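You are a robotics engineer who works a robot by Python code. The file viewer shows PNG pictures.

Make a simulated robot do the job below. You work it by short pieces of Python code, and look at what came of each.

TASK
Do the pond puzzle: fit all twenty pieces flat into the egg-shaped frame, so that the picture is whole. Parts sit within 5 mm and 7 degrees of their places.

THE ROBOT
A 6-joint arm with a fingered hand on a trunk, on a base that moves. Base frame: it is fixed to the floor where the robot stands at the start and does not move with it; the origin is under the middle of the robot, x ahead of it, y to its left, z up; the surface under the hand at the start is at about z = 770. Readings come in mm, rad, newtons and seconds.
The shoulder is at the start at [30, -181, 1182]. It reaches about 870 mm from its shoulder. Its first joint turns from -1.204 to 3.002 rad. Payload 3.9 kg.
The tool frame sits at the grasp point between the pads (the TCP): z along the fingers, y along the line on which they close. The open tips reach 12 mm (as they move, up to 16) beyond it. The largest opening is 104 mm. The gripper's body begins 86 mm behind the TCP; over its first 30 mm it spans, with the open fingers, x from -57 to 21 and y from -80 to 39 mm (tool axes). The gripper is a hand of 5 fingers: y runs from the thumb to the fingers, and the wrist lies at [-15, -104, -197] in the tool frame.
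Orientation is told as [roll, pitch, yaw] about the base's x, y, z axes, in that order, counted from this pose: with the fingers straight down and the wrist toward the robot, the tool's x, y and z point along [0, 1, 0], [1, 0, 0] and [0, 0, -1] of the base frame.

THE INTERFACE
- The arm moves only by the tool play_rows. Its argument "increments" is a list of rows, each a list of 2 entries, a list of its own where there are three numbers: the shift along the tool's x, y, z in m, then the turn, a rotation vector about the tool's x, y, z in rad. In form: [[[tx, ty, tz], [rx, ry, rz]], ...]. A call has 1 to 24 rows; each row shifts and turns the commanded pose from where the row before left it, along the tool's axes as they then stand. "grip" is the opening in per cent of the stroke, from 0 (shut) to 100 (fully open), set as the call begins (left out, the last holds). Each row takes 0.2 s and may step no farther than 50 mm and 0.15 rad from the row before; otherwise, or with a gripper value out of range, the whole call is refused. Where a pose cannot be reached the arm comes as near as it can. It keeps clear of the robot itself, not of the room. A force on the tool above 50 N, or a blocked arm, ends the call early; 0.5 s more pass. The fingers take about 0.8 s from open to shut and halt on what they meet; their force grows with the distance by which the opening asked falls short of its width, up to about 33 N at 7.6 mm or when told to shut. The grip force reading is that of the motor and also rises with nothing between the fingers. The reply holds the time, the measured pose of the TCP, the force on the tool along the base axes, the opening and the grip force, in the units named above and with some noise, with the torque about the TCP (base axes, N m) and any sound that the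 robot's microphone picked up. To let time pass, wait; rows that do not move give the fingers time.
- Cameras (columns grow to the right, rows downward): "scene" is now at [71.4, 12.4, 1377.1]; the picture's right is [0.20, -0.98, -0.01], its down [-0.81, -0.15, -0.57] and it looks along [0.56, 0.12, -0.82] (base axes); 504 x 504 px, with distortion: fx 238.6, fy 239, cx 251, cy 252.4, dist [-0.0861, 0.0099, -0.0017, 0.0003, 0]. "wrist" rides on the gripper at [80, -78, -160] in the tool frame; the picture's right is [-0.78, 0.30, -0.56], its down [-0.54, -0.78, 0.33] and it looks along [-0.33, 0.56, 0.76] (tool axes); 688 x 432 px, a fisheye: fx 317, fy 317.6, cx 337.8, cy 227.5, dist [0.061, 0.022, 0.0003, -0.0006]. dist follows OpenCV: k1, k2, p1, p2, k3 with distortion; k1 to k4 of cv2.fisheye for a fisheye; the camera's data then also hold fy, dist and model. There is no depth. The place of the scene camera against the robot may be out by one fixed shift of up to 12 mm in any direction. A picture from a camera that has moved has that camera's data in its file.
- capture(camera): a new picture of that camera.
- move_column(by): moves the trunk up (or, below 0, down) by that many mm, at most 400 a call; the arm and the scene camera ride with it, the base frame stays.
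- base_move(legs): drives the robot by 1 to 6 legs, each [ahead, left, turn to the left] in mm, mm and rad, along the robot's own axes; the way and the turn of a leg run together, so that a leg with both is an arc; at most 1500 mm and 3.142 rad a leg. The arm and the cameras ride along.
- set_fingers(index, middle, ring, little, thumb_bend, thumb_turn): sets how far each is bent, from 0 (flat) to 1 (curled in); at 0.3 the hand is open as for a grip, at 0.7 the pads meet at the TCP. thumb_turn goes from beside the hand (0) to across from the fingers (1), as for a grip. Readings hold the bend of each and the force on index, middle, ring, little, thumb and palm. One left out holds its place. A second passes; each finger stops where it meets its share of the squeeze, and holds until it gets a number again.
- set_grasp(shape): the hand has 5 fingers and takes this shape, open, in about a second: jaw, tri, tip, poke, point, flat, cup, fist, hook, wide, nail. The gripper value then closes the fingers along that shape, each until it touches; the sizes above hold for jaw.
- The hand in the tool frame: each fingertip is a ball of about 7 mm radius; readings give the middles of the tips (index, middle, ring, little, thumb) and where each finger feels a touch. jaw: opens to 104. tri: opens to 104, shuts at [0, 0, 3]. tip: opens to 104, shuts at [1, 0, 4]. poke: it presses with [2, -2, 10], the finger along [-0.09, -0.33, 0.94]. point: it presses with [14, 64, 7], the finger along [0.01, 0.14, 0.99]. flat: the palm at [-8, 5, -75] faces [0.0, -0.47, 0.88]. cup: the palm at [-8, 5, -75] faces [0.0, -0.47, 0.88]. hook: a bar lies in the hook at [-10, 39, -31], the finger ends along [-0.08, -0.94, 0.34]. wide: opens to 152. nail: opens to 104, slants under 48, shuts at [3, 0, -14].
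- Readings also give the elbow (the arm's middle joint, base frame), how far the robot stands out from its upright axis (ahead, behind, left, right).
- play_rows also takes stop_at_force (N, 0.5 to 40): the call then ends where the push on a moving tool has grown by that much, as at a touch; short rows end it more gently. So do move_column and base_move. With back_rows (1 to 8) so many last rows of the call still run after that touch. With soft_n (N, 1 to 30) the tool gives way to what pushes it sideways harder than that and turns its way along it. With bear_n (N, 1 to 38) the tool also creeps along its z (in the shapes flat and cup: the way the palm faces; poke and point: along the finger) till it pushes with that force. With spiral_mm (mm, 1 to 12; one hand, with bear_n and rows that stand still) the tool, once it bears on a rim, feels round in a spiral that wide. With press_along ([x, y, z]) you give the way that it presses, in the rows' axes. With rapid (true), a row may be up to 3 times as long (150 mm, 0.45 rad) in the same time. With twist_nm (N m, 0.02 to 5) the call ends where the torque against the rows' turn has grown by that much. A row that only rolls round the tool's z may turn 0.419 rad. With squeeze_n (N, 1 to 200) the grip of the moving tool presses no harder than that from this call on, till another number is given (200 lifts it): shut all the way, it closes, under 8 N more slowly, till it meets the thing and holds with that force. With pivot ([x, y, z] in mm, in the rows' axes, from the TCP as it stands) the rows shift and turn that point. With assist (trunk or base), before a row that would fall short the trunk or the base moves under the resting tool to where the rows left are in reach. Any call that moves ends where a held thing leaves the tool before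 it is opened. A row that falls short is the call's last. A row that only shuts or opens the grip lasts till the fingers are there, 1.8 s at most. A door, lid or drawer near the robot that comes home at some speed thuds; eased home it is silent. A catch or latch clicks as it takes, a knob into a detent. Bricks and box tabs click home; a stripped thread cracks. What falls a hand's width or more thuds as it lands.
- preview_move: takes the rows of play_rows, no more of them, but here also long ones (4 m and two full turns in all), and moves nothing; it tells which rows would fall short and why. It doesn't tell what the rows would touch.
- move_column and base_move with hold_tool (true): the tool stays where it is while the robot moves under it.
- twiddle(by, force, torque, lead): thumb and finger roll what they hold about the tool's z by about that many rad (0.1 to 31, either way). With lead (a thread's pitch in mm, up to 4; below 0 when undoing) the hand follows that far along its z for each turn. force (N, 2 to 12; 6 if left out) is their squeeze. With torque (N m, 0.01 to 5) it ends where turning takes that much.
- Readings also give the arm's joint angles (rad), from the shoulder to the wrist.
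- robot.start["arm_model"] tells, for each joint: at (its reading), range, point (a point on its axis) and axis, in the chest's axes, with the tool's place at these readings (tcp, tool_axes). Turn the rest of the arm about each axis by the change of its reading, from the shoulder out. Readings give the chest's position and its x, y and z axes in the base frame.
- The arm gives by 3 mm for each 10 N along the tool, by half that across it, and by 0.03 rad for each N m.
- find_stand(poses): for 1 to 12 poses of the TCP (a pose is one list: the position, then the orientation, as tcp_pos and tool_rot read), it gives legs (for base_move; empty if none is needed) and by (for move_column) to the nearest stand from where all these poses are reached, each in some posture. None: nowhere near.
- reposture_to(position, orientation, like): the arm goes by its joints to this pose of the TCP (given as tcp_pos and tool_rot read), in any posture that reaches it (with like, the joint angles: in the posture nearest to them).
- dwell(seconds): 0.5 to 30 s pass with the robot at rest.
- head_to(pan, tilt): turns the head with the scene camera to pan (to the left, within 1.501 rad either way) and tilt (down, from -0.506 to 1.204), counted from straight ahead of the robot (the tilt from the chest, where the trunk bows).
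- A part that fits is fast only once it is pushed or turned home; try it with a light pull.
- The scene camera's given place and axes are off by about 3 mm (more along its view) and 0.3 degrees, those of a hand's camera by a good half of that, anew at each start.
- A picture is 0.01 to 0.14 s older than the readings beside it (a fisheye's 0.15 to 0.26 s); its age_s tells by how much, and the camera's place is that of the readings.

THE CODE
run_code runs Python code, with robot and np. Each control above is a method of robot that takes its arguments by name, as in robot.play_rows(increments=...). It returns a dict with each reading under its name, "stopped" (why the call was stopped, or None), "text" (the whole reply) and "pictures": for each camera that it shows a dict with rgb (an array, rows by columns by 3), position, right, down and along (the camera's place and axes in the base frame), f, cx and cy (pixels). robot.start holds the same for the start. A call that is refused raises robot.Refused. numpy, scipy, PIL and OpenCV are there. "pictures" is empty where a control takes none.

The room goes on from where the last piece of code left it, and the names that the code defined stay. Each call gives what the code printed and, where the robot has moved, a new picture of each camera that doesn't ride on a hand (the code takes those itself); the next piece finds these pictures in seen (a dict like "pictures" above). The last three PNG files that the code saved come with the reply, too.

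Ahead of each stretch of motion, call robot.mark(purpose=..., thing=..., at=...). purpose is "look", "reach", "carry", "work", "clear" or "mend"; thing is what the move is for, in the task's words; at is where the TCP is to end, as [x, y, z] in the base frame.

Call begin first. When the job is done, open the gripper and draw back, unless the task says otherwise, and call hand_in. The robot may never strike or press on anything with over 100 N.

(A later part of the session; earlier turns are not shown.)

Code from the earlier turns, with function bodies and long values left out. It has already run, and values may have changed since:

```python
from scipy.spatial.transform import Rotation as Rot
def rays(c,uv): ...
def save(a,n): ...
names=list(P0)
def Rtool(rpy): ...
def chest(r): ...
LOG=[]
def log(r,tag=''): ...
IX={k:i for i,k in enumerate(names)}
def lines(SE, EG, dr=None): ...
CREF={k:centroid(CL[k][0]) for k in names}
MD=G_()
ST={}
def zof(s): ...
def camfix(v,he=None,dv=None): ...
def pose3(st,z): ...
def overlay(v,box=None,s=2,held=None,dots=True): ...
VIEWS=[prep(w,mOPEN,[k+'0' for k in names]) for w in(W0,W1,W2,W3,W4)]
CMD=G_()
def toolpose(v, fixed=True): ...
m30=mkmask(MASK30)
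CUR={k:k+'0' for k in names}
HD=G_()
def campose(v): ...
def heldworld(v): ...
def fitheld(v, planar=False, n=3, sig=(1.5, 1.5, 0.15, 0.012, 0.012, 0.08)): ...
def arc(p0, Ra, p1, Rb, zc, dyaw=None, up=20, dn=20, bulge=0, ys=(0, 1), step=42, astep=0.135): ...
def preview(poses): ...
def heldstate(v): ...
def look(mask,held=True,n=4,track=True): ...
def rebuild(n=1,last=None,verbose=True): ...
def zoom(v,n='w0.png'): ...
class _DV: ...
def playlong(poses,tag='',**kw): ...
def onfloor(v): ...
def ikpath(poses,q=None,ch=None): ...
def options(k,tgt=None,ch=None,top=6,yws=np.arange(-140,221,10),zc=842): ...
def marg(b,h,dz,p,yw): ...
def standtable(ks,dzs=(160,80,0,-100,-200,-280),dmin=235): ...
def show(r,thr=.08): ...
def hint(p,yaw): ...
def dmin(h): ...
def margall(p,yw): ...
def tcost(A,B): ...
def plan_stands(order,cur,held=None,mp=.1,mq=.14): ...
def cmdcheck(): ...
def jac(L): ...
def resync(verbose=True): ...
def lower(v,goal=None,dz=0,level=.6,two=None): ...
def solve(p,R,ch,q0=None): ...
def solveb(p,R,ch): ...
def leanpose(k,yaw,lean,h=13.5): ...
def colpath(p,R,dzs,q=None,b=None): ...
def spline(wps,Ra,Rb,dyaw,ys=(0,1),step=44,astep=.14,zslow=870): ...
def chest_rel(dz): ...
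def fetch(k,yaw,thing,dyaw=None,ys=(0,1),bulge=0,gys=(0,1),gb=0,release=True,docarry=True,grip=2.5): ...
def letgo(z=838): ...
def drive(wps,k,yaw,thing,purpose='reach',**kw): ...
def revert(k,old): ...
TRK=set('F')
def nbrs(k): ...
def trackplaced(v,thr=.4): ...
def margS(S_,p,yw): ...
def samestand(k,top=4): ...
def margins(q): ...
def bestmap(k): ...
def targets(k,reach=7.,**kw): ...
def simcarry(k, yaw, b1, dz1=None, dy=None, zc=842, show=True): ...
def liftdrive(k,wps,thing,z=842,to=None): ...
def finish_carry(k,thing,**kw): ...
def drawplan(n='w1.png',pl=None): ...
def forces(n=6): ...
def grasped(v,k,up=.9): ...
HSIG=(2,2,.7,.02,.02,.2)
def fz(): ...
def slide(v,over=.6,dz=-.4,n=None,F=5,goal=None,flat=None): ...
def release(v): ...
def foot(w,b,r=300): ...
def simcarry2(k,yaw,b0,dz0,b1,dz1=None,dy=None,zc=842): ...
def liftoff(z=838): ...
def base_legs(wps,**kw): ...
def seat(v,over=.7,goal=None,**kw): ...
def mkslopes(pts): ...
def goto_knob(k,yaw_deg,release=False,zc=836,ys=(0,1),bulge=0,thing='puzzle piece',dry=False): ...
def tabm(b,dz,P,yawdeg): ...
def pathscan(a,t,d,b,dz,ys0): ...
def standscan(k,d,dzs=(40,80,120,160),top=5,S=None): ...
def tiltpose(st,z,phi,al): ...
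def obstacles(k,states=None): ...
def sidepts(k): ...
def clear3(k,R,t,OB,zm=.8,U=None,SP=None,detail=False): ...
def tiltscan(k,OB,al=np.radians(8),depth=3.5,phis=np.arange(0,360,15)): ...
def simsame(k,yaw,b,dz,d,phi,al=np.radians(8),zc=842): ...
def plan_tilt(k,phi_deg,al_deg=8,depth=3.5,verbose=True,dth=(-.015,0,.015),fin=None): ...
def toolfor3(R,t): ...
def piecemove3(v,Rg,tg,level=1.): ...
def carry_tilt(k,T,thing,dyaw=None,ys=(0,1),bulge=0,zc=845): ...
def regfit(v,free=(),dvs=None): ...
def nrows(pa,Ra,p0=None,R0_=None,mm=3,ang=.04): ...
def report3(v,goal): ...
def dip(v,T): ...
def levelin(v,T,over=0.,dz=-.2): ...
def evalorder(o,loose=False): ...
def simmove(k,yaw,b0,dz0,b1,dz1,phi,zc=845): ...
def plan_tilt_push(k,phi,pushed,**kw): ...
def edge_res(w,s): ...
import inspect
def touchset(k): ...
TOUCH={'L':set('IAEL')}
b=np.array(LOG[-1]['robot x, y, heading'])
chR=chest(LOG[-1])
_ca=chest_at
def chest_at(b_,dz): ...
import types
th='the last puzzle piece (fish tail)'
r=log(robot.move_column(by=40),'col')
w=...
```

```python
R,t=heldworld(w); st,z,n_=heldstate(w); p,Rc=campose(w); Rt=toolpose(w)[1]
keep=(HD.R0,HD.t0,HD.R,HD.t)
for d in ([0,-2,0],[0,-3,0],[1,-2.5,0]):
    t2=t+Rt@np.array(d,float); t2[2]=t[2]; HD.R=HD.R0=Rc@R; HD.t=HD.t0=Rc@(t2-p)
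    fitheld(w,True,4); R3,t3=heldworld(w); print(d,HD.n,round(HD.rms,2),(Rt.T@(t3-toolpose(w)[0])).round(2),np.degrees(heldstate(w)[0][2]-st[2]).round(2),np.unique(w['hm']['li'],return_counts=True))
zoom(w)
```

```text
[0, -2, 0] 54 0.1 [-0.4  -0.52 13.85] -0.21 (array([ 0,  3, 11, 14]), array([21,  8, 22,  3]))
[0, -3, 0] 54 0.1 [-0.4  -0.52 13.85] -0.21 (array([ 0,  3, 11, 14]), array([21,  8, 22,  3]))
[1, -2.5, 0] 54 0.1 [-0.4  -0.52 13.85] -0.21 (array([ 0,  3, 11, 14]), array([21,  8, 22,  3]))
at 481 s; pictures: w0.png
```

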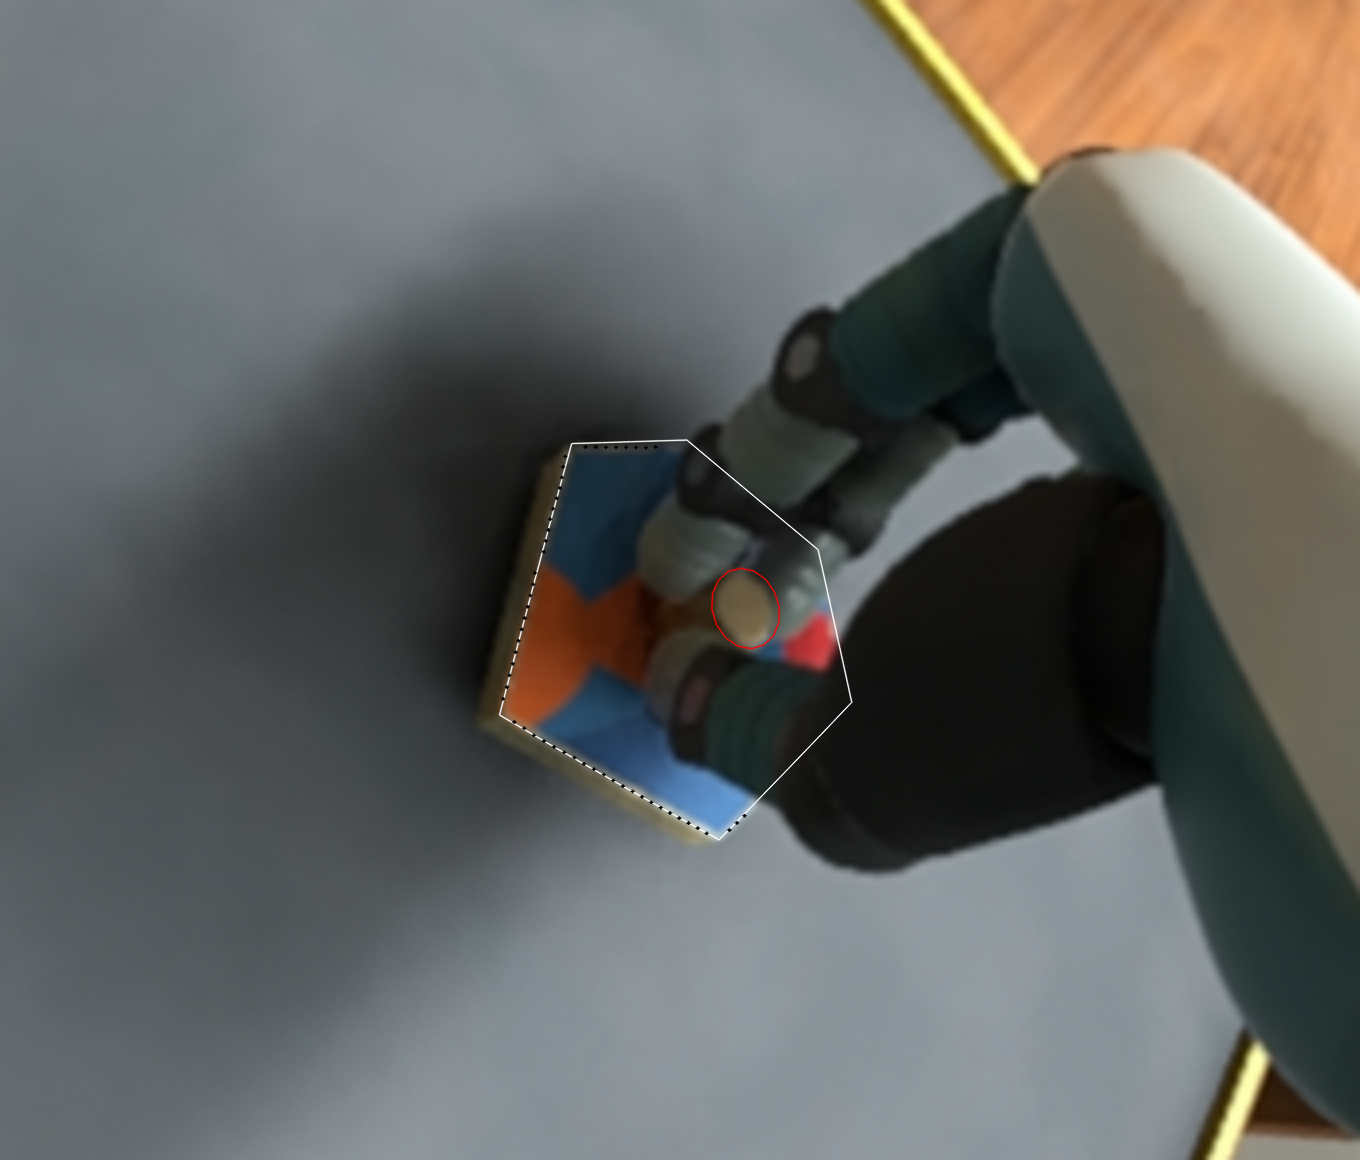

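```python
HD.R0,HD.t0=HD.R,HD.t
def edgeres(v,s,k='H'):
    N,C,_,_=lines(MD.SE,MD.EG,MD.dr); i=IX[k]; C=C[i]-np.r_[np.full(20,MD.d),np.full(24,MD.df)]; N=N[i]
    m=v['m'][s] if s else v['hm']; R,t=pose3(ST[s],zof(s)) if s else heldworld(v); c=camfix(v); ray=rays(c,m['uv']); o=R.T@(c['position']-t); d=ray@R
    q=o[:2]+d[:,:2]*(-o[2]/d[:,2])[:,None]+CREF[k]; a=(q*N[m['li']]).sum(1)-C[m['li']]
    return {names[j]:(int((m['li']==j).sum()),round(float(a[m['li']==j].mean()),2)) for j in np.unique(m['li'])}
for i,u in enumerate(VIEWS):
    if 'H0' in u.get('m',{}) and len(u['m']['H0']['li'])>10 and np.linalg.norm(u['position'][:2]-ST['H0'][:2])<260: print(i,u['position'].round(0),edgeres(u,'H0'))
print('held',edgeres(w,None))
k2=(HD.R,HD.t); fitheld(w,sig=HSIG); print(HD.x[:3].round(2),np.degrees(HD.x[3:]).round(1),edgeres(w,None),heldstate(w))
u=[u for u in VIEWS if 'H0' in u.get('m',{})][-1]; zoom(u,'w1.png'); zoom(w)
```

```text
0 [ 367. -120. 1157.] {'A': (13, 0.15), 'D': (7, -0.01), 'G': (11, 0.37), 'J': (8, -0.43), 'L': (16, 0.05), 'O': (13, -0.43)}
11 [ 496. -275.  988.] {'A': (12, -0.02), 'D': (7, 0.01), 'G': (8, 0.17), 'L': (9, -0.01), 'O': (9, 0.04)}
12 [ 494. -276.  959.] {'A': (14, 0.01), 'D': (7, 0.07), 'G': (6, 0.32), 'L': (17, -0.03), 'O': (7, 0.07)}
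49 [ 502. -107.  990.] {'D': (7, -0.18), 'G': (2, 0.42), 'L': (16, -0.07)}
50 [ 494. -113.  957.] {'D': (8, -0.15), 'G': (2, 0.4), 'L': (16, 0.01)}
73 [378. -92. 989.] {'A': (13, 0.05), 'O': (8, 0.07)}
79 [ 602. -260.  988.] {'A': (15, -0.15), 'D': (7, 0.01), 'G': (11, -0.04), 'J': (8, -0.36), 'L': (17, 0.05), 'O': (13, -0.13)}
80 [ 597. -269.  959.] {'A': (15, -0.19), 'D': (7, 0.07), 'G': (11, 0.0), 'J': (7, -0.29), 'L': (17, -0.02), 'O': (13, -0.07)}
86 [ 566. -154.  991.] {'A': (15, -0.1), 'D': (7, -0.16), 'G': (11, 0.01), 'J': (9, -0.06), 'L': (17, 0.02), 'O': (12, -0.01)}
87 [ 567. -159.  958.] {'A': (15, -0.08), 'D': (7, -0.06), 'G': (11, 0.04), 'J': (9, -0.05), 'L': (17, -0.01), 'O': (13, -0.01)}
112 [ 409. -298.  990.] {'A': (11, 0.1), 'D': (5, 0.34), 'G': (1, 0.6), 'L': (16, -0.01)}
113 [ 408. -300.  959.] {'A': (12, 0.23), 'D': (5, 0.06), 'G': (5, 0.48), 'J': (1, 0.95), 'L': (17, 0.01), 'O': (6, -0.06)}
118 [ 496. -114.  990.] {'A': (12, 0.04), 'D': (7, -0.05), 'G': (9, 0.22), 'J': (7, -0.1), 'L': (17, 0.01)}
held {'A': (21, -0.04), 'D': (8, -0.89), 'L': (22, 0.07), 'O': (3, 0.16)}
[ 0.51  0.16 -1.19] [-1.9  0.1 -0.6] {'A': (21, -0.01), 'D': (9, -0.1), 'L': (22, 0.01), 'O': (3, -0.07)} (array([ 602.108, -152.98 ,   -0.624]), np.float64(785.9345838082395), array([0.021, 0.027]))
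at 481 s; pictures: w1.png, w0.png
```

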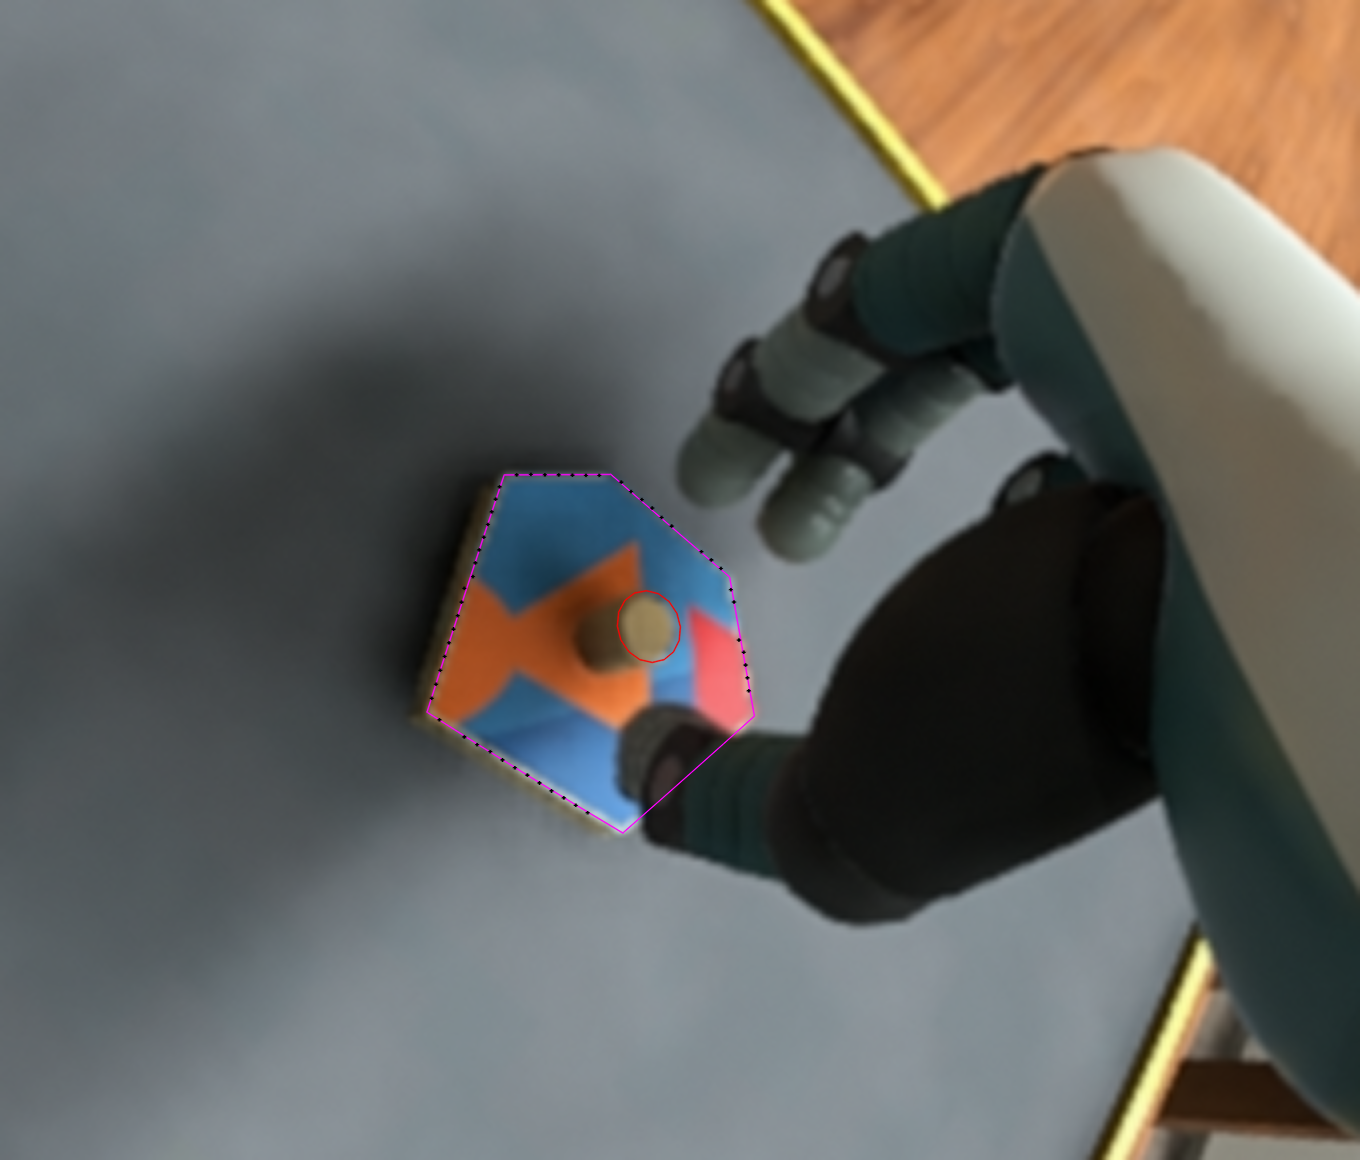

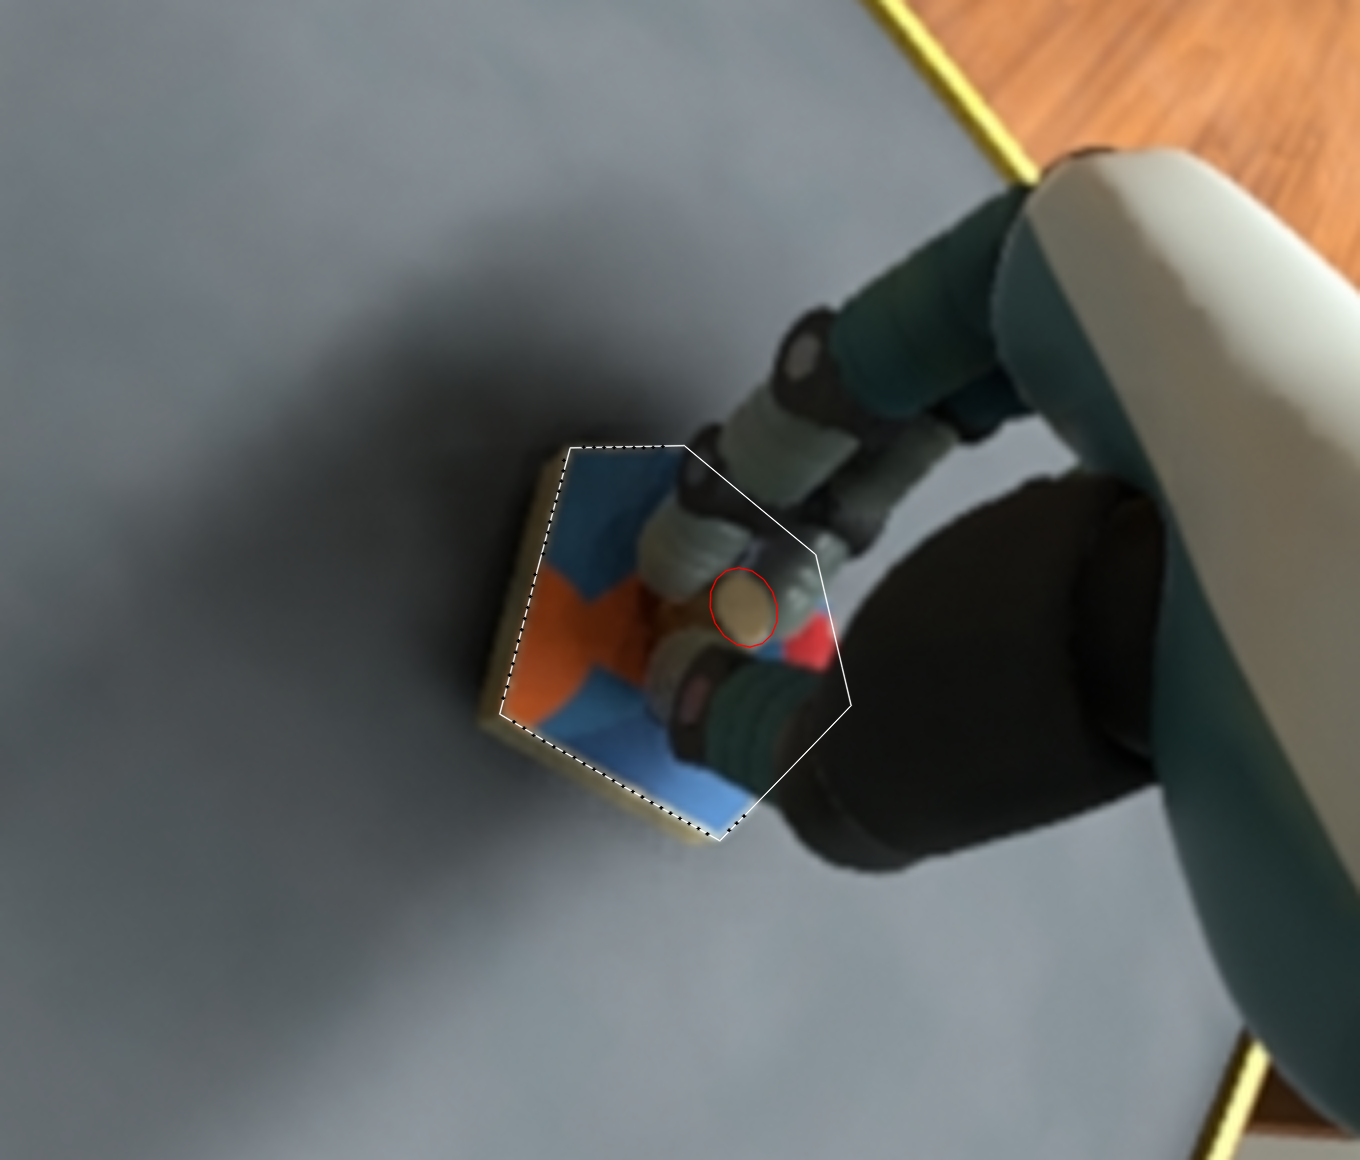

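```python
HD.R0,HD.t0=HD.R,HD.t
targets('H'); TI=plan_tilt('H',145); TRK.clear(); TRK.update('LDA'); TOUCH['H']=set('ALOGDJH'); old=dict(CUR)
v=carry_tilt('H',TI,th)
if v is not None:
    rebuild(1,2); targets('H'); TI=plan_tilt('H',145); report3(v,TI.dip); zoom(v); print({k:(old[k],CUR[k]) for k in CUR if old[k]!=CUR[k]}); print(edgeres(v,None))
```

```text
plan H final [-0. -0. -0.] (as they lie [-0. -0. -0.] ) drop off [-0.25 -0.4   0.  ] clear 1.3 viol 0.0 last [0.0, 0.0, 1.4] [0.0, 0.0, 2.1]
   final gaps {'A': [1.5, 1.7], 'O': [1.9, 1.7], 'J': [2.8, 2.4], 'G': [1.7, 1.3], 'D': [1.0, 1.3], 'L': [1.2, 1.9]}
  tilt 145 h 10.8 dip [ 3.75 -2.5   0.  ] c1 3.3 flat [-0.5  0.   0. ] front 1.1 rear 1.4 fin [0. 0. 0.]
  carry (0, 1) 0 rows 21 margin 0.06 end 0.07 
  shifted:  L(-0.2,-0.7,-0.3)
  BA n 43740 px 0.131 EG [165.34 118.6    0.2 ]; d [0.28]; df [0.85]; zr [787.14]; wr [21.15]; zt [786.54]; zb [780.77]; zp [789.49]; he [-1.36  1.56 -1.15  2.18 -3.75 -0.47]; fr [360.4  327.38  -1.46]
  plan H final [-0. -0. -0.] (as they lie [-0. -0. -0.] ) drop off [-0.25 -0.7   0.  ] clear 1.11 viol 0.0 last [0.0, 0.0, 1.2] [0.0, 0.0, 2.1]
   final gaps {'A': [1.5, 1.7], 'O': [1.9, 1.8], 'J': [2.8, 2.4], 'G': [1.7, 1.3], 'D': [0.9, 1.3], 'L': [0.3, 1.3]}
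  tilt 145 h 10.8 dip [ 4.5  -3.75  0.  ] c1 3.2 flat [-0.25 -0.75  0.  ] front 1.2 rear 1.1 fin [0. 0. 0.]
  cmd [319.4 340.6 821.9] cam-cmd [1.6 0.  1. ] reg-cmd [ 0.6 -0.1  1. ] [6. 2. 3.] F [0.5, -0.1, -0.1] grip 1.3 2.8
  inhand [-0.38 -0.77 -0.17] [-0.7  0.6 -0.3] n 43 rms 0.14 | z-seat 18.5 tilt [-5.6  3.7] err [-1.19  1.64] -0.3 deg clear -2.65
   deepest 4.8 highest bottom 11.9 in: {} flat: {'A': [5.5, 5.5], 'O': [3.2, 2.9], 'J': [0.1, -0.4], 'G': [-2.1, -2.7], 'D': [-1.9, -1.6], 'L': [1.6, 2.3]} mean F [0.08, 0.18, -0.3]
{'L': ('L1', 'L2')}
{'A': (20, 0.03), 'D': (9, -0.03), 'L': (14, 0.1)}
at 487 s; pictures: scene, w0.png
```

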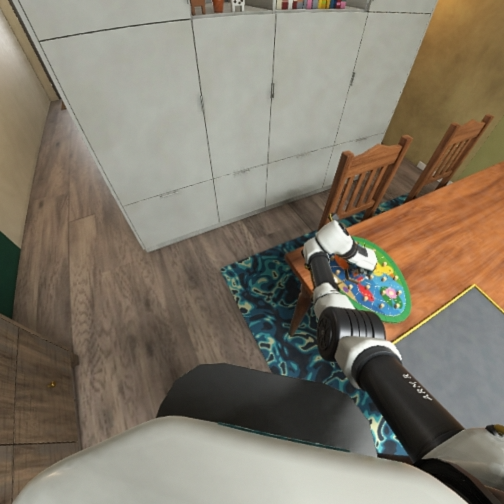

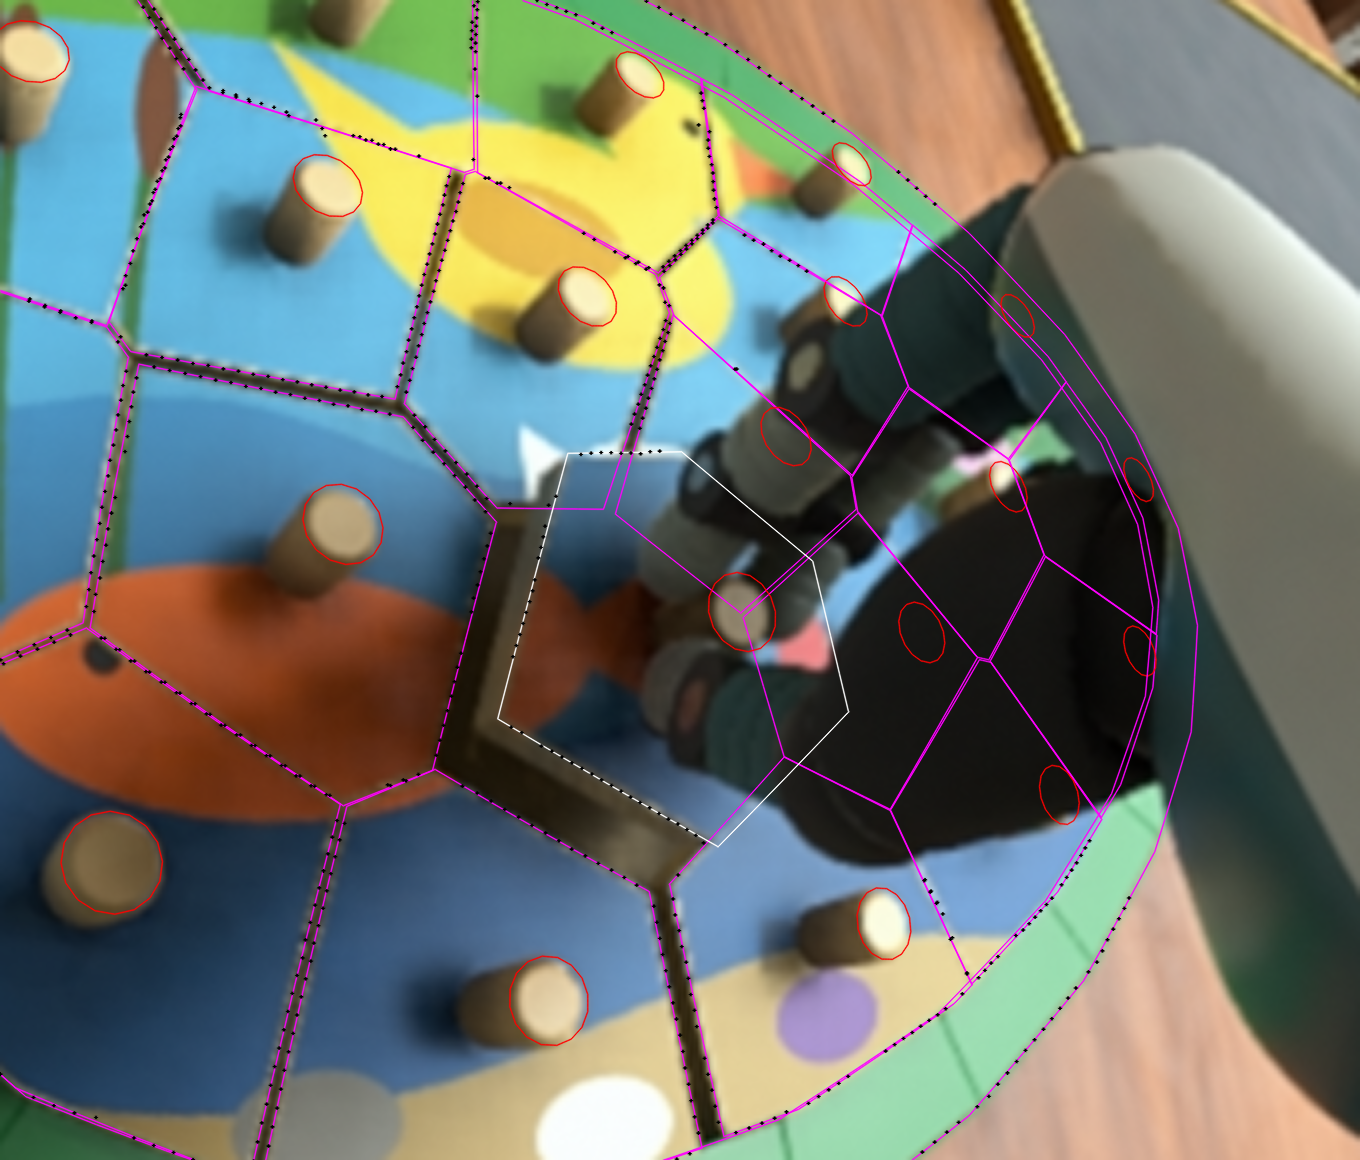

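```python
for L in LOG[-14:]: print(L['tag'],L['time'],L['grip_force'],L['opening'],L.get('finger forces'),L.get('fingertips'))
print({k:LOG[-1][k] for k in LOG[-1] if 'touch' in k or 'bend' in k})
rows=[(L['tag'],L['time'],L['grip_force'],L['opening'],L.get('finger forces')) for L in LOG if L['tag'] in('carry','level','dip') and L.get('finger forces')]
for r_ in rows[-30:]: print(r_)
```

```text
reach 455.1 0.0 31.8 [0.0, 0.0, 0.0, 0.0, 0.0, 0.1] [[7.8, 23.3, 3.8], [-8.6, 23.0, 3.4], [-24.8, -7.1, -56.8], [-36.1, -8.3, -61.6], [-0.4, -23.5, 3.4]]
down 456.1 0.0 31.8 [0.1, 0.0, 0.0, 0.0, 0.1, 0.0] [[7.8, 23.3, 3.8], [-8.6, 23.0, 3.4], [-24.8, -7.1, -56.8], [-36.1, -8.3, -61.6], [-0.4, -23.5, 3.4]]
close 458.3 14.5 7.5 [9.9, 4.4, 0.0, 0.1, 10.4, 0.0] [[8.1, 11.8, 3.8], [-9.6, 2.4, 0.8], [-23.6, -6.8, -62.5], [-36.4, -7.1, -68.6], [-0.1, -7.4, 1.0]]
lift 459.6 10.2 5.6 [8.3, 3.9, 0.1, 0.1, 6.3, 0.1] [[9.6, 11.9, 4.1], [-9.6, 5.2, 1.8], [-24.9, -4.0, -65.6], [-37.1, -5.8, -70.8], [0.4, -6.9, 2.3]]
base 461.5 10.0 5.6 [8.3, 3.2, 0.1, 0.1, 6.3, 0.0] [[9.6, 11.9, 4.1], [-9.0, 4.6, 2.5], [-24.9, -4.0, -65.6], [-37.1, -5.8, -70.8], [0.4, -6.9, 2.3]]
carry 465.7 9.5 5.8 [6.8, 1.9, 0.0, 0.0, 6.8, 0.0] [[9.3, 12.4, 3.7], [-8.1, 5.3, 2.9], [-24.9, -4.0, -65.6], [-37.1, -5.8, -70.8], [-0.4, -7.7, 2.1]]
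dip 467.4 6.2 4.4 [6.3, 3.6, 0.0, 0.0, 4.7, 0.1] [[9.3, 12.4, 3.7], [-8.1, 5.6, 2.9], [-24.9, -4.0, -65.6], [-37.1, -5.8, -70.8], [1.4, -9.1, 3.7]]
level 470.8 5.4 4.3 [5.6, 2.3, 0.0, 0.1, 3.9, 0.1] [[9.3, 12.4, 3.7], [-8.5, 5.6, 3.4], [-24.9, -4.0, -65.6], [-36.9, -5.5, -70.2], [1.0, -9.0, 1.7]]
open 472.4 0.0 32.2 [0.0, 2.1, 0.0, 0.0, 0.1, 0.0] [[9.0, 23.6, 3.4], [-8.6, 23.1, 4.8], [-24.8, -6.7, -55.7], [-36.5, -7.9, -61.8], [-0.4, -23.5, 2.7]]
col 473.6 0.0 32.0 [0.1, 0.0, 0.0, 0.0, 0.0, 0.1] [[9.0, 23.6, 3.4], [-8.6, 23.1, 4.8], [-24.8, -6.7, -55.7], [-36.5, -7.9, -61.8], [-0.4, -23.5, 2.7]]
reach 478.1 0.0 32.0 [0.1, 0.1, 0.0, 0.0, 0.0, 0.0] [[9.0, 23.6, 3.4], [-8.6, 23.1, 4.8], [-24.8, -6.7, -55.7], [-36.5, -7.9, -61.8], [-0.4, -23.5, 2.7]]
down 479.0 0.0 32.0 [0.0, 0.0, 0.0, 0.0, 0.1, 0.1] [[9.0, 23.6, 3.4], [-8.6, 23.1, 4.8], [-24.8, -6.7, -55.7], [-36.5, -7.9, -61.8], [-0.4, -23.5, 2.7]]
close 481.2 9.8 6.3 [4.1, 5.1, 0.1, 0.0, 7.1, 0.0] [[9.3, 6.1, 3.8], [-7.5, 7.8, 2.9], [-25.0, -7.1, -62.4], [-35.8, -7.0, -69.1], [-0.5, -12.7, 2.5]]
carry 487.3 1.3 2.8 [2.2, 2.9, 0.1, 0.1, 1.5, 0.0] [[10.0, 5.3, 5.2], [-8.3, 8.1, 4.0], [-25.3, -7.4, -57.7], [-36.0, -7.4, -64.0], [-0.2, -13.1, 2.5]]
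{'bend': [0.69, 0.69, 0.97, 0.97, 0.66, 1.0], 'touch': [[4.6, 4.8, 4.0], [-4.3, 4.5, 3.6], None, None, [-1.4, -6.0, 2.5]]}
('carry', 127.3, 14.3, 8.0, [7.0, 7.6, 0.1, 0.0, 10.3, 0.0])
('carry', 137.1, 14.6, 7.6, [10.9, 10.2, 0.1, 0.1, 10.6, 0.1])
('carry', 155.5, 2.8, 4.9, [3.6, 3.7, 0.0, 0.0, 2.4, 0.1])
('carry', 159.9, 5.9, 6.0, [1.7, 1.9, 0.1, 0.0, 2.2, 0.0])
('carry', 179.3, 3.3, 2.6, [1.4, 3.1, 0.1, 0.1, 2.7, 0.0])
('carry', 183.0, 1.1, 2.7, [1.5, 2.7, 0.1, 0.0, 2.2, 0.1])
('carry', 201.4, 10.1, 9.3, [2.7, 5.4, 0.1, 0.1, 6.8, 0.0])
('carry', 220.8, 12.0, 5.6, [5.8, 8.4, 0.0, 0.0, 10.2, 0.0])
('carry', 224.0, 11.6, 5.0, [5.1, 8.3, 0.0, 0.1, 8.2, 0.0])
('carry', 246.0, 9.6, 5.9, [5.5, 10.6, 0.0, 0.1, 11.3, 0.0])
('carry', 249.1, 9.7, 6.2, [3.9, 8.5, 0.0, 0.0, 8.0, 0.0])
('carry', 273.4, 7.4, 4.3, [5.0, 6.0, 0.0, 0.1, 4.5, 0.0])
('carry', 296.7, 13.9, 5.5, [6.7, 7.0, 0.1, 0.0, 11.0, 0.0])
('carry', 300.6, 10.0, 4.8, [7.2, 8.7, 0.0, 0.1, 8.8, 0.0])
('carry', 331.6, 11.4, 5.3, [4.8, 7.5, 0.1, 0.0, 7.9, 0.0])
('carry', 353.4, 10.2, 7.0, [5.0, 5.4, 0.1, 0.0, 7.4, 0.0])
('carry', 357.0, 5.3, 4.3, [2.7, 3.9, 0.1, 0.0, 4.5, 0.0])
('carry', 378.0, 6.4, 3.8, [6.7, 7.4, 0.1, 0.0, 7.6, 0.0])
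('carry', 381.1, 1.8, 3.8, [2.4, 2.5, 0.0, 0.0, 1.7, 0.1])
('carry', 405.8, 10.1, 8.5, [1.8, 7.1, 0.0, 0.0, 7.4, 0.0])
('carry', 411.1, 9.4, 6.5, [2.4, 7.5, 0.0, 0.0, 7.2, 0.0])
('dip', 412.8, 10.2, 7.5, [2.9, 7.1, 0.0, 0.0, 7.2, 0.0])
('level', 415.1, 9.7, 7.5, [1.9, 6.7, 0.0, 0.0, 7.2, 0.0])
('carry', 439.9, 14.5, 8.0, [9.6, 8.8, 0.0, 0.1, 9.9, 0.0])
('dip', 441.4, 13.9, 8.0, [9.2, 7.4, 0.1, 0.0, 10.0, 0.0])
('level', 443.6, 14.2, 6.9, [11.9, 10.5, 0.0, 0.0, 12.3, 0.0])
('carry', 465.7, 9.5, 5.8, [6.8, 1.9, 0.0, 0.0, 6.8, 0.0])
('dip', 467.4, 6.2, 4.4, [6.3, 3.6, 0.0, 0.0, 4.7, 0.1])
('level', 470.8, 5.4, 4.3, [5.6, 2.3, 0.0, 0.1, 3.9, 0.1])
('carry', 487.3, 1.3, 2.8, [2.2, 2.9, 0.1, 0.1, 1.5, 0.0])
at 487 s; pictures: none, as the robot has not moved
```

```python
old=dict(CUR); v=dip(v,TI); zoom(v); print({k:(old[k],CUR[k]) for k in CUR if old[k]!=CUR[k]}); print(edgeres(v,None),LOG[-1]['finger forces'])
```

```text
cmd [320.5 339.1 814.2] cam-cmd [ 1.1 -1.1  0.6] reg-cmd [ 1.3 -0.3  1.1] [2. 1. 2.] F [-0.1, 0.4, 0.0] grip 4.6 2.8
  inhand [-0.31 -0.18 -0.77] [-0.8  0.5  0.1] n 40 rms 0.13 | z-seat 10.5 tilt [-6.3  4.6] err [ 1.42 -0.41] 0.0 deg clear -5.87
   deepest -3.8 highest bottom 4.6 in: {'L': 3.5, 'O': 4.0} flat: {'A': [8.6, 8.8], 'O': [3.8, 3.7], 'J': [-2.5, -2.9], 'G': [-5.5, -5.9], 'D': [-4.2, -3.8], 'L': [2.7, 3.7]} mean F [0.14, 0.18, -0.45]
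{}
{'A': (17, -0.03), 'D': (8, -0.06), 'L': (11, 0.01), 'O': (4, -0.19)} [2.1, 3.0, 0.1, 0.0, 2.5, 0.0]
at 489 s; pictures: scene, w0.png
```

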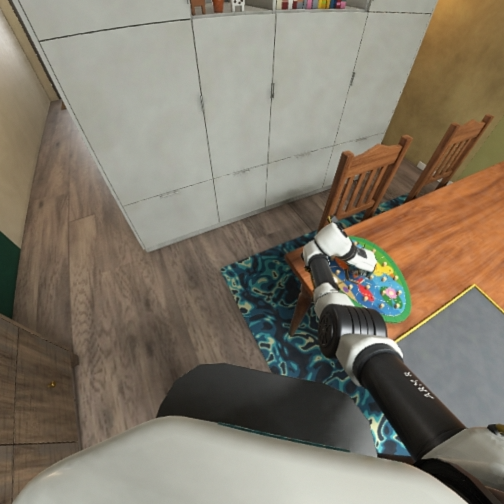

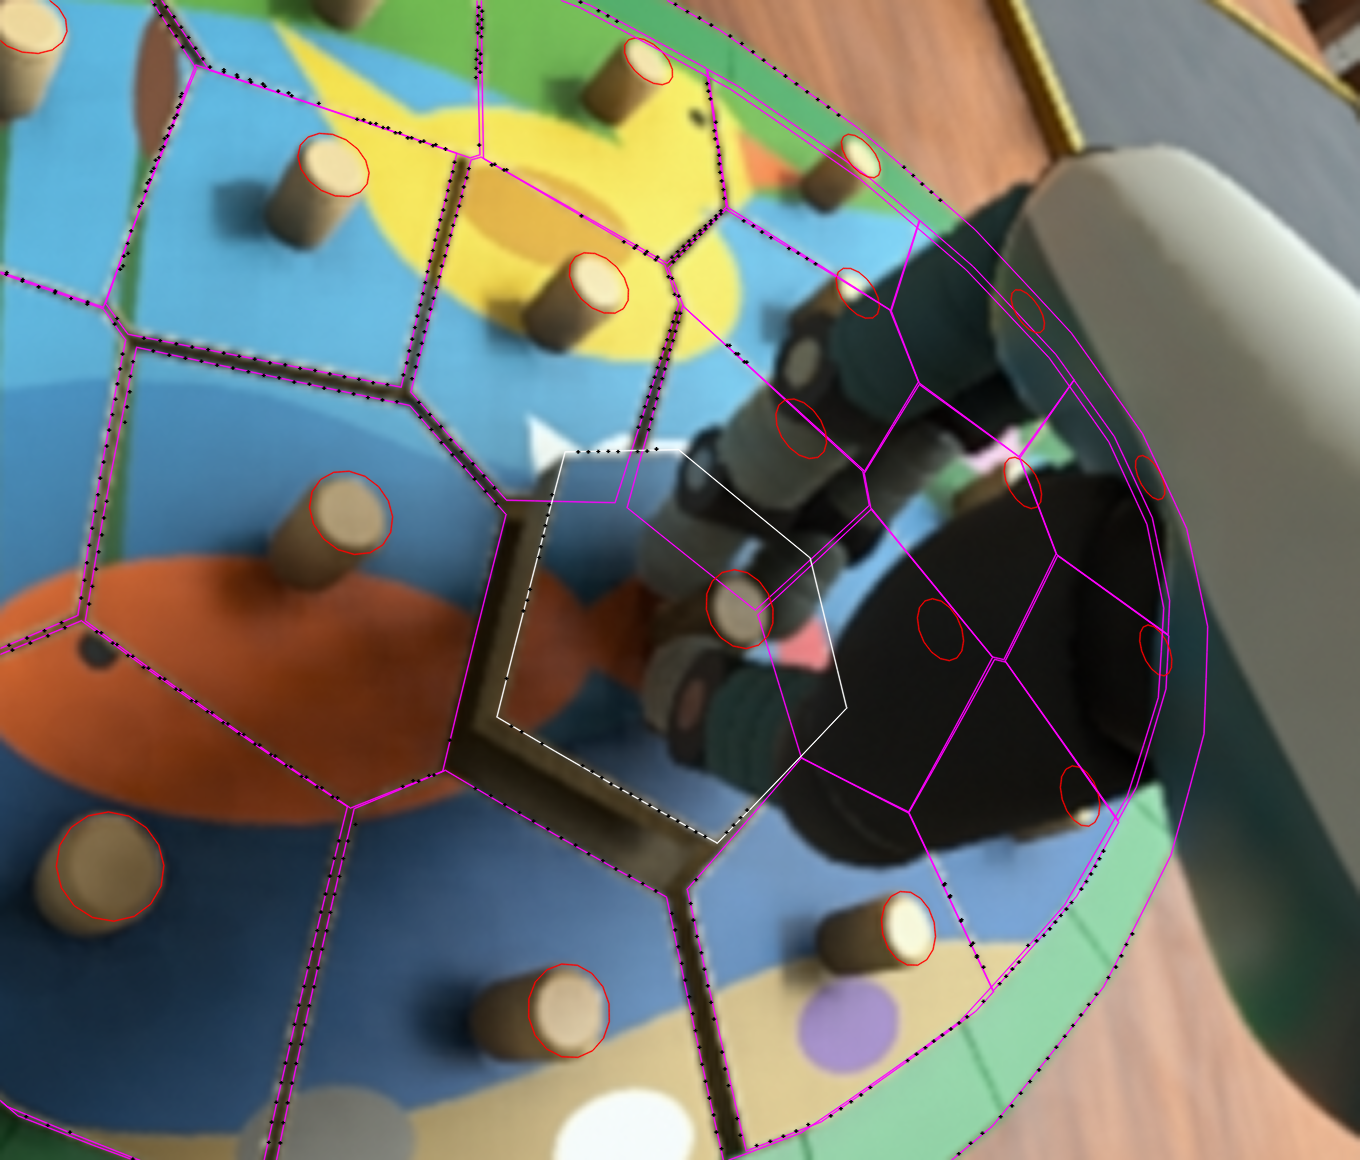

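```python
v=levelin(v,TI,over=1.0); zoom(v); print({k:(old[k],CUR[k]) for k in CUR if old[k]!=CUR[k]}); print(edgeres(v,None),LOG[-1]['finger forces'])
```

```text
cmd [315.2 341.8 803.7] cam-cmd [ 0.7 -1.1  1.5] reg-cmd [ 0.7 -1.4  1.5] [3. 3. 3.] F [0.2, 0.7, -0.1] grip 5.7 2.8
  inhand [-1.08 -0.15  0.3 ] [-0.2  1.2  0.6] n 54 rms 0.15 | z-seat 1.2 tilt [-0.4 -0.8] err [-1.45  0.38] 0.6 deg clear -0.09
   deepest -9.3 highest bottom -8.3 in: {'A': -0.1, 'D': 2.5, 'G': 2.8, 'J': 2.6, 'L': 0.8, 'O': 0.2} flat: {'A': [-0.1, 0.5], 'O': [0.2, 0.4], 'J': [2.7, 2.6], 'G': [2.8, 2.8], 'D': [2.6, 3.2], 'L': [1.0, 2.4]} mean F [0.22, 0.45, 0.0]
{}
{'A': (21, 0.01), 'D': (10, 0.01), 'L': (19, -0.03), 'O': (4, 0.1)} [2.8, 3.6, 0.1, 0.0, 5.0, 0.0]
at 492 s; pictures: scene, w0.png
```

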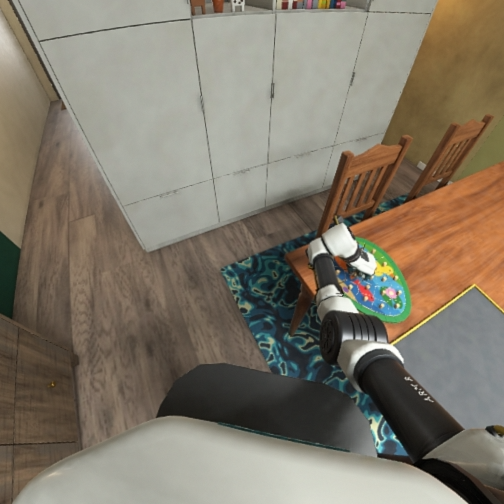

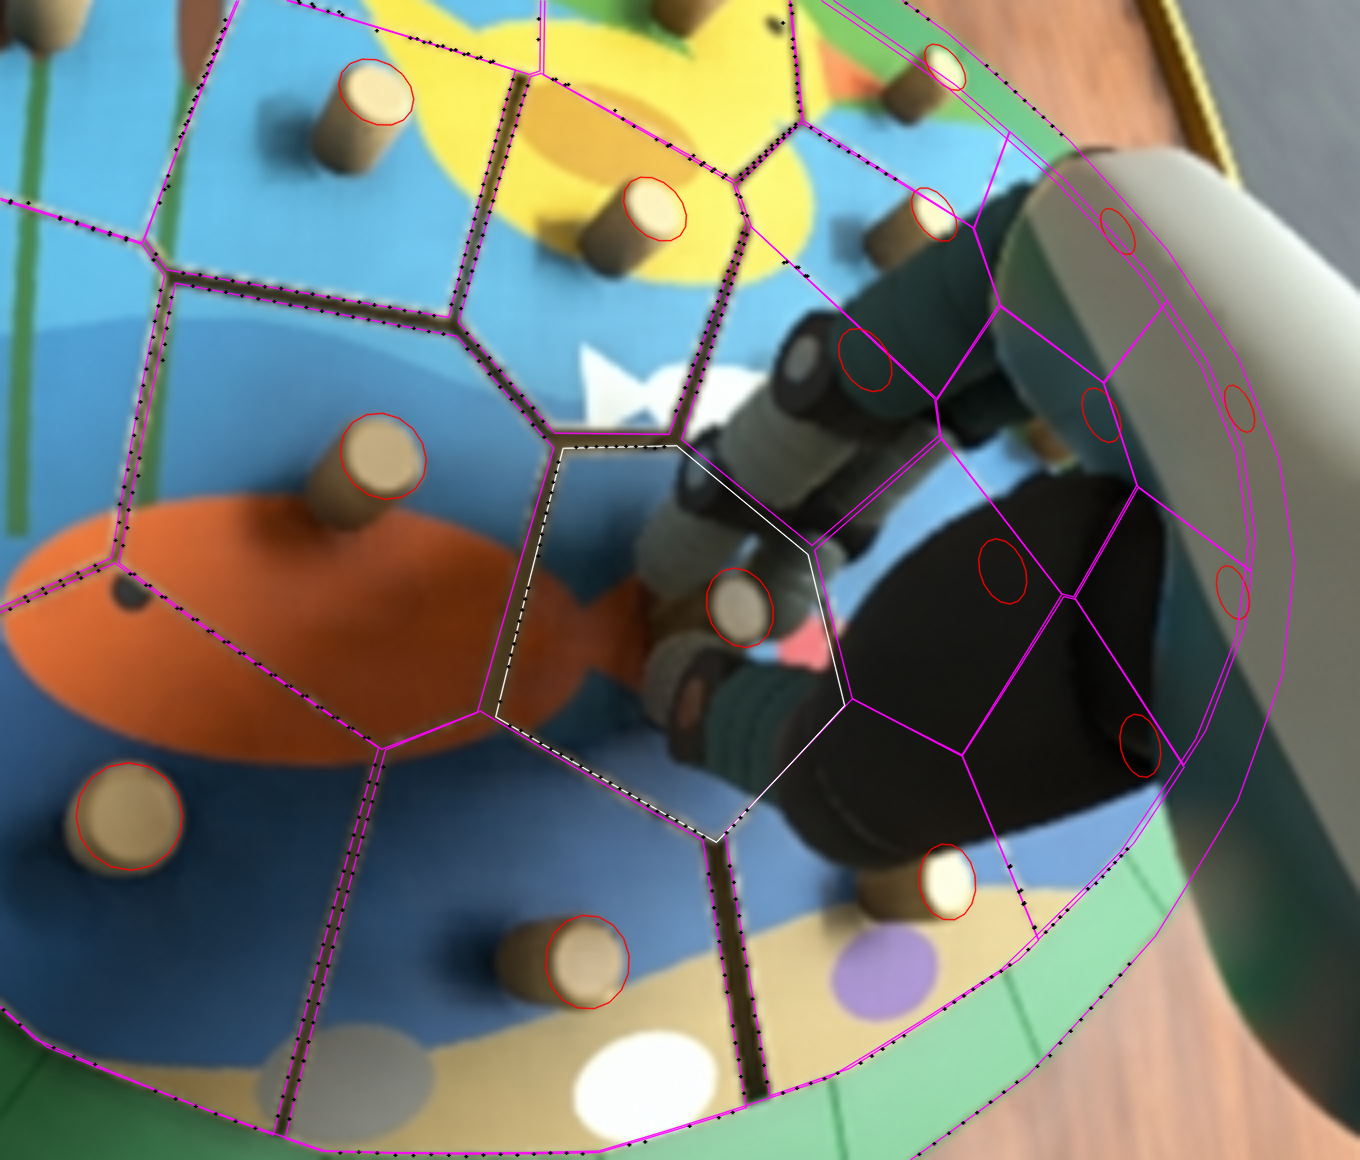

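```python
v=slide(v,goal=HD.fin+np.array([-.3,-.4,0]),dz=-.9,n=2); zoom(v); print({k:(old[k],CUR[k]) for k in CUR if old[k]!=CUR[k]})
```

```text
cmd [316.7 341.8 801.6] cam-cmd [ 1.3 -2.5  2.5] reg-cmd [ 1.  -1.7  3. ] [2. 3. 5.] F [-0.6, 0.3, 1.7] grip 3.6 3.7
  inhand [-0.99 -0.93  0.37] [0.1 0.7 1.1] n 45 rms 0.18 | z-seat 0.6 tilt [-0.5  0.2] err [-0.7  -0.95] 0.6 deg clear 0.55
   mean F [-0.98, 0.52, 1.73] gaps {'A': [1.0, 1.7], 'O': [0.5, 0.8], 'J': [1.8, 1.8], 'G': [1.7, 1.6], 'D': [1.7, 2.4], 'L': [1.2, 2.7]}
   flat: err [-0.58 -1.17] 0.3 gaps {'A': [1.4, 1.7], 'O': [0.6, 0.6], 'J': [1.7, 1.5], 'G': [1.5, 1.3], 'D': [1.7, 2.2], 'L': [1.5, 2.7]}
{}
at 493 s; pictures: scene, w0.png
```

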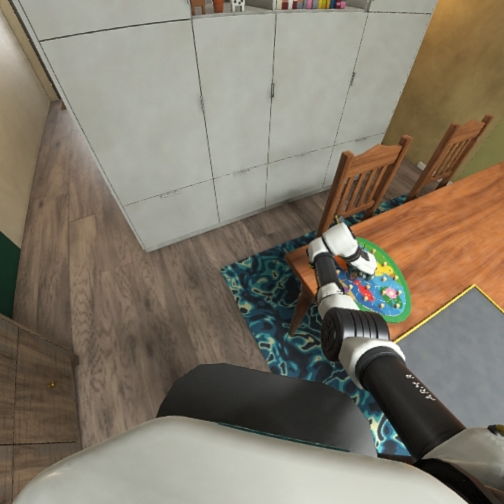

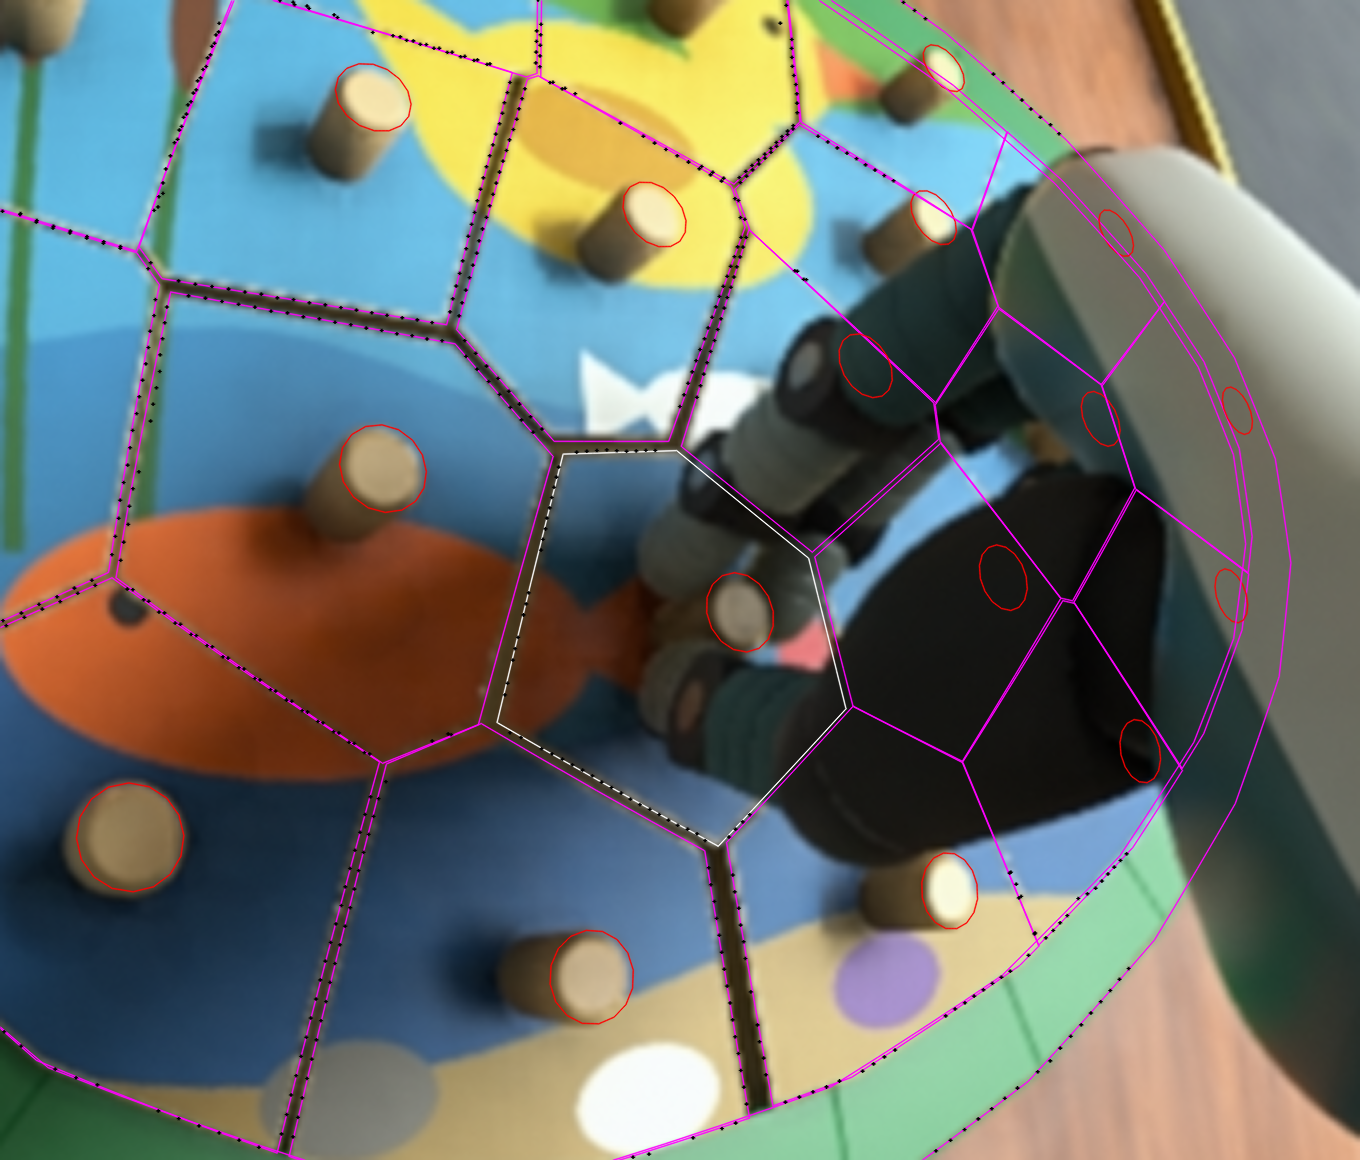

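```python
w=release(v)
p1=np.array([385.,135.,880.]); R1=Rtool([0,0,np.radians(0)])
path=arc(CMD.p,CMD.R,p1,R1,880,up=30,dn=0,step=44,astep=.14); Q,mg=ikpath(path); pv=preview(path); print(len(path),mg.round(2),pv,[pp.round(0) for pp,_ in path[:6]])
if not pv and mg.min()>0:
    robot.mark(purpose='clear',thing='the finished pond puzzle',at=[float(x) for x in p1])
    playlong(path,'clear',grip=30)
    TRK.clear(); vf=look(m30,held=False,n=6); save(overlay(vf,(20,60,480,432),3),'w0.png')
```

```text
shifted:  H(-0.8,-0.2,-0.3)
  release moved H [-0.76 -0.18] -0.3 tool axes [-0.47 -0.63] gaps {'A': [0.9, 1.1], 'O': [-0.0, -0.1], 'J': [1.8, 1.4], 'G': [2.2, 1.8], 'D': [2.5, 2.9], 'L': [2.0, 3.0]}
14 [0.11 0.11 0.1  0.1  0.1  0.1  0.11 0.12 0.18 0.31 0.43 0.47 0.48 0.49] None [array([317., 342., 810.]), array([317., 342., 819.]), array([317., 342., 827.]), array([317., 341., 835.]), array([318., 338., 844.]), array([319., 334., 854.])]
at 498 s; pictures: scene, w0.png
```

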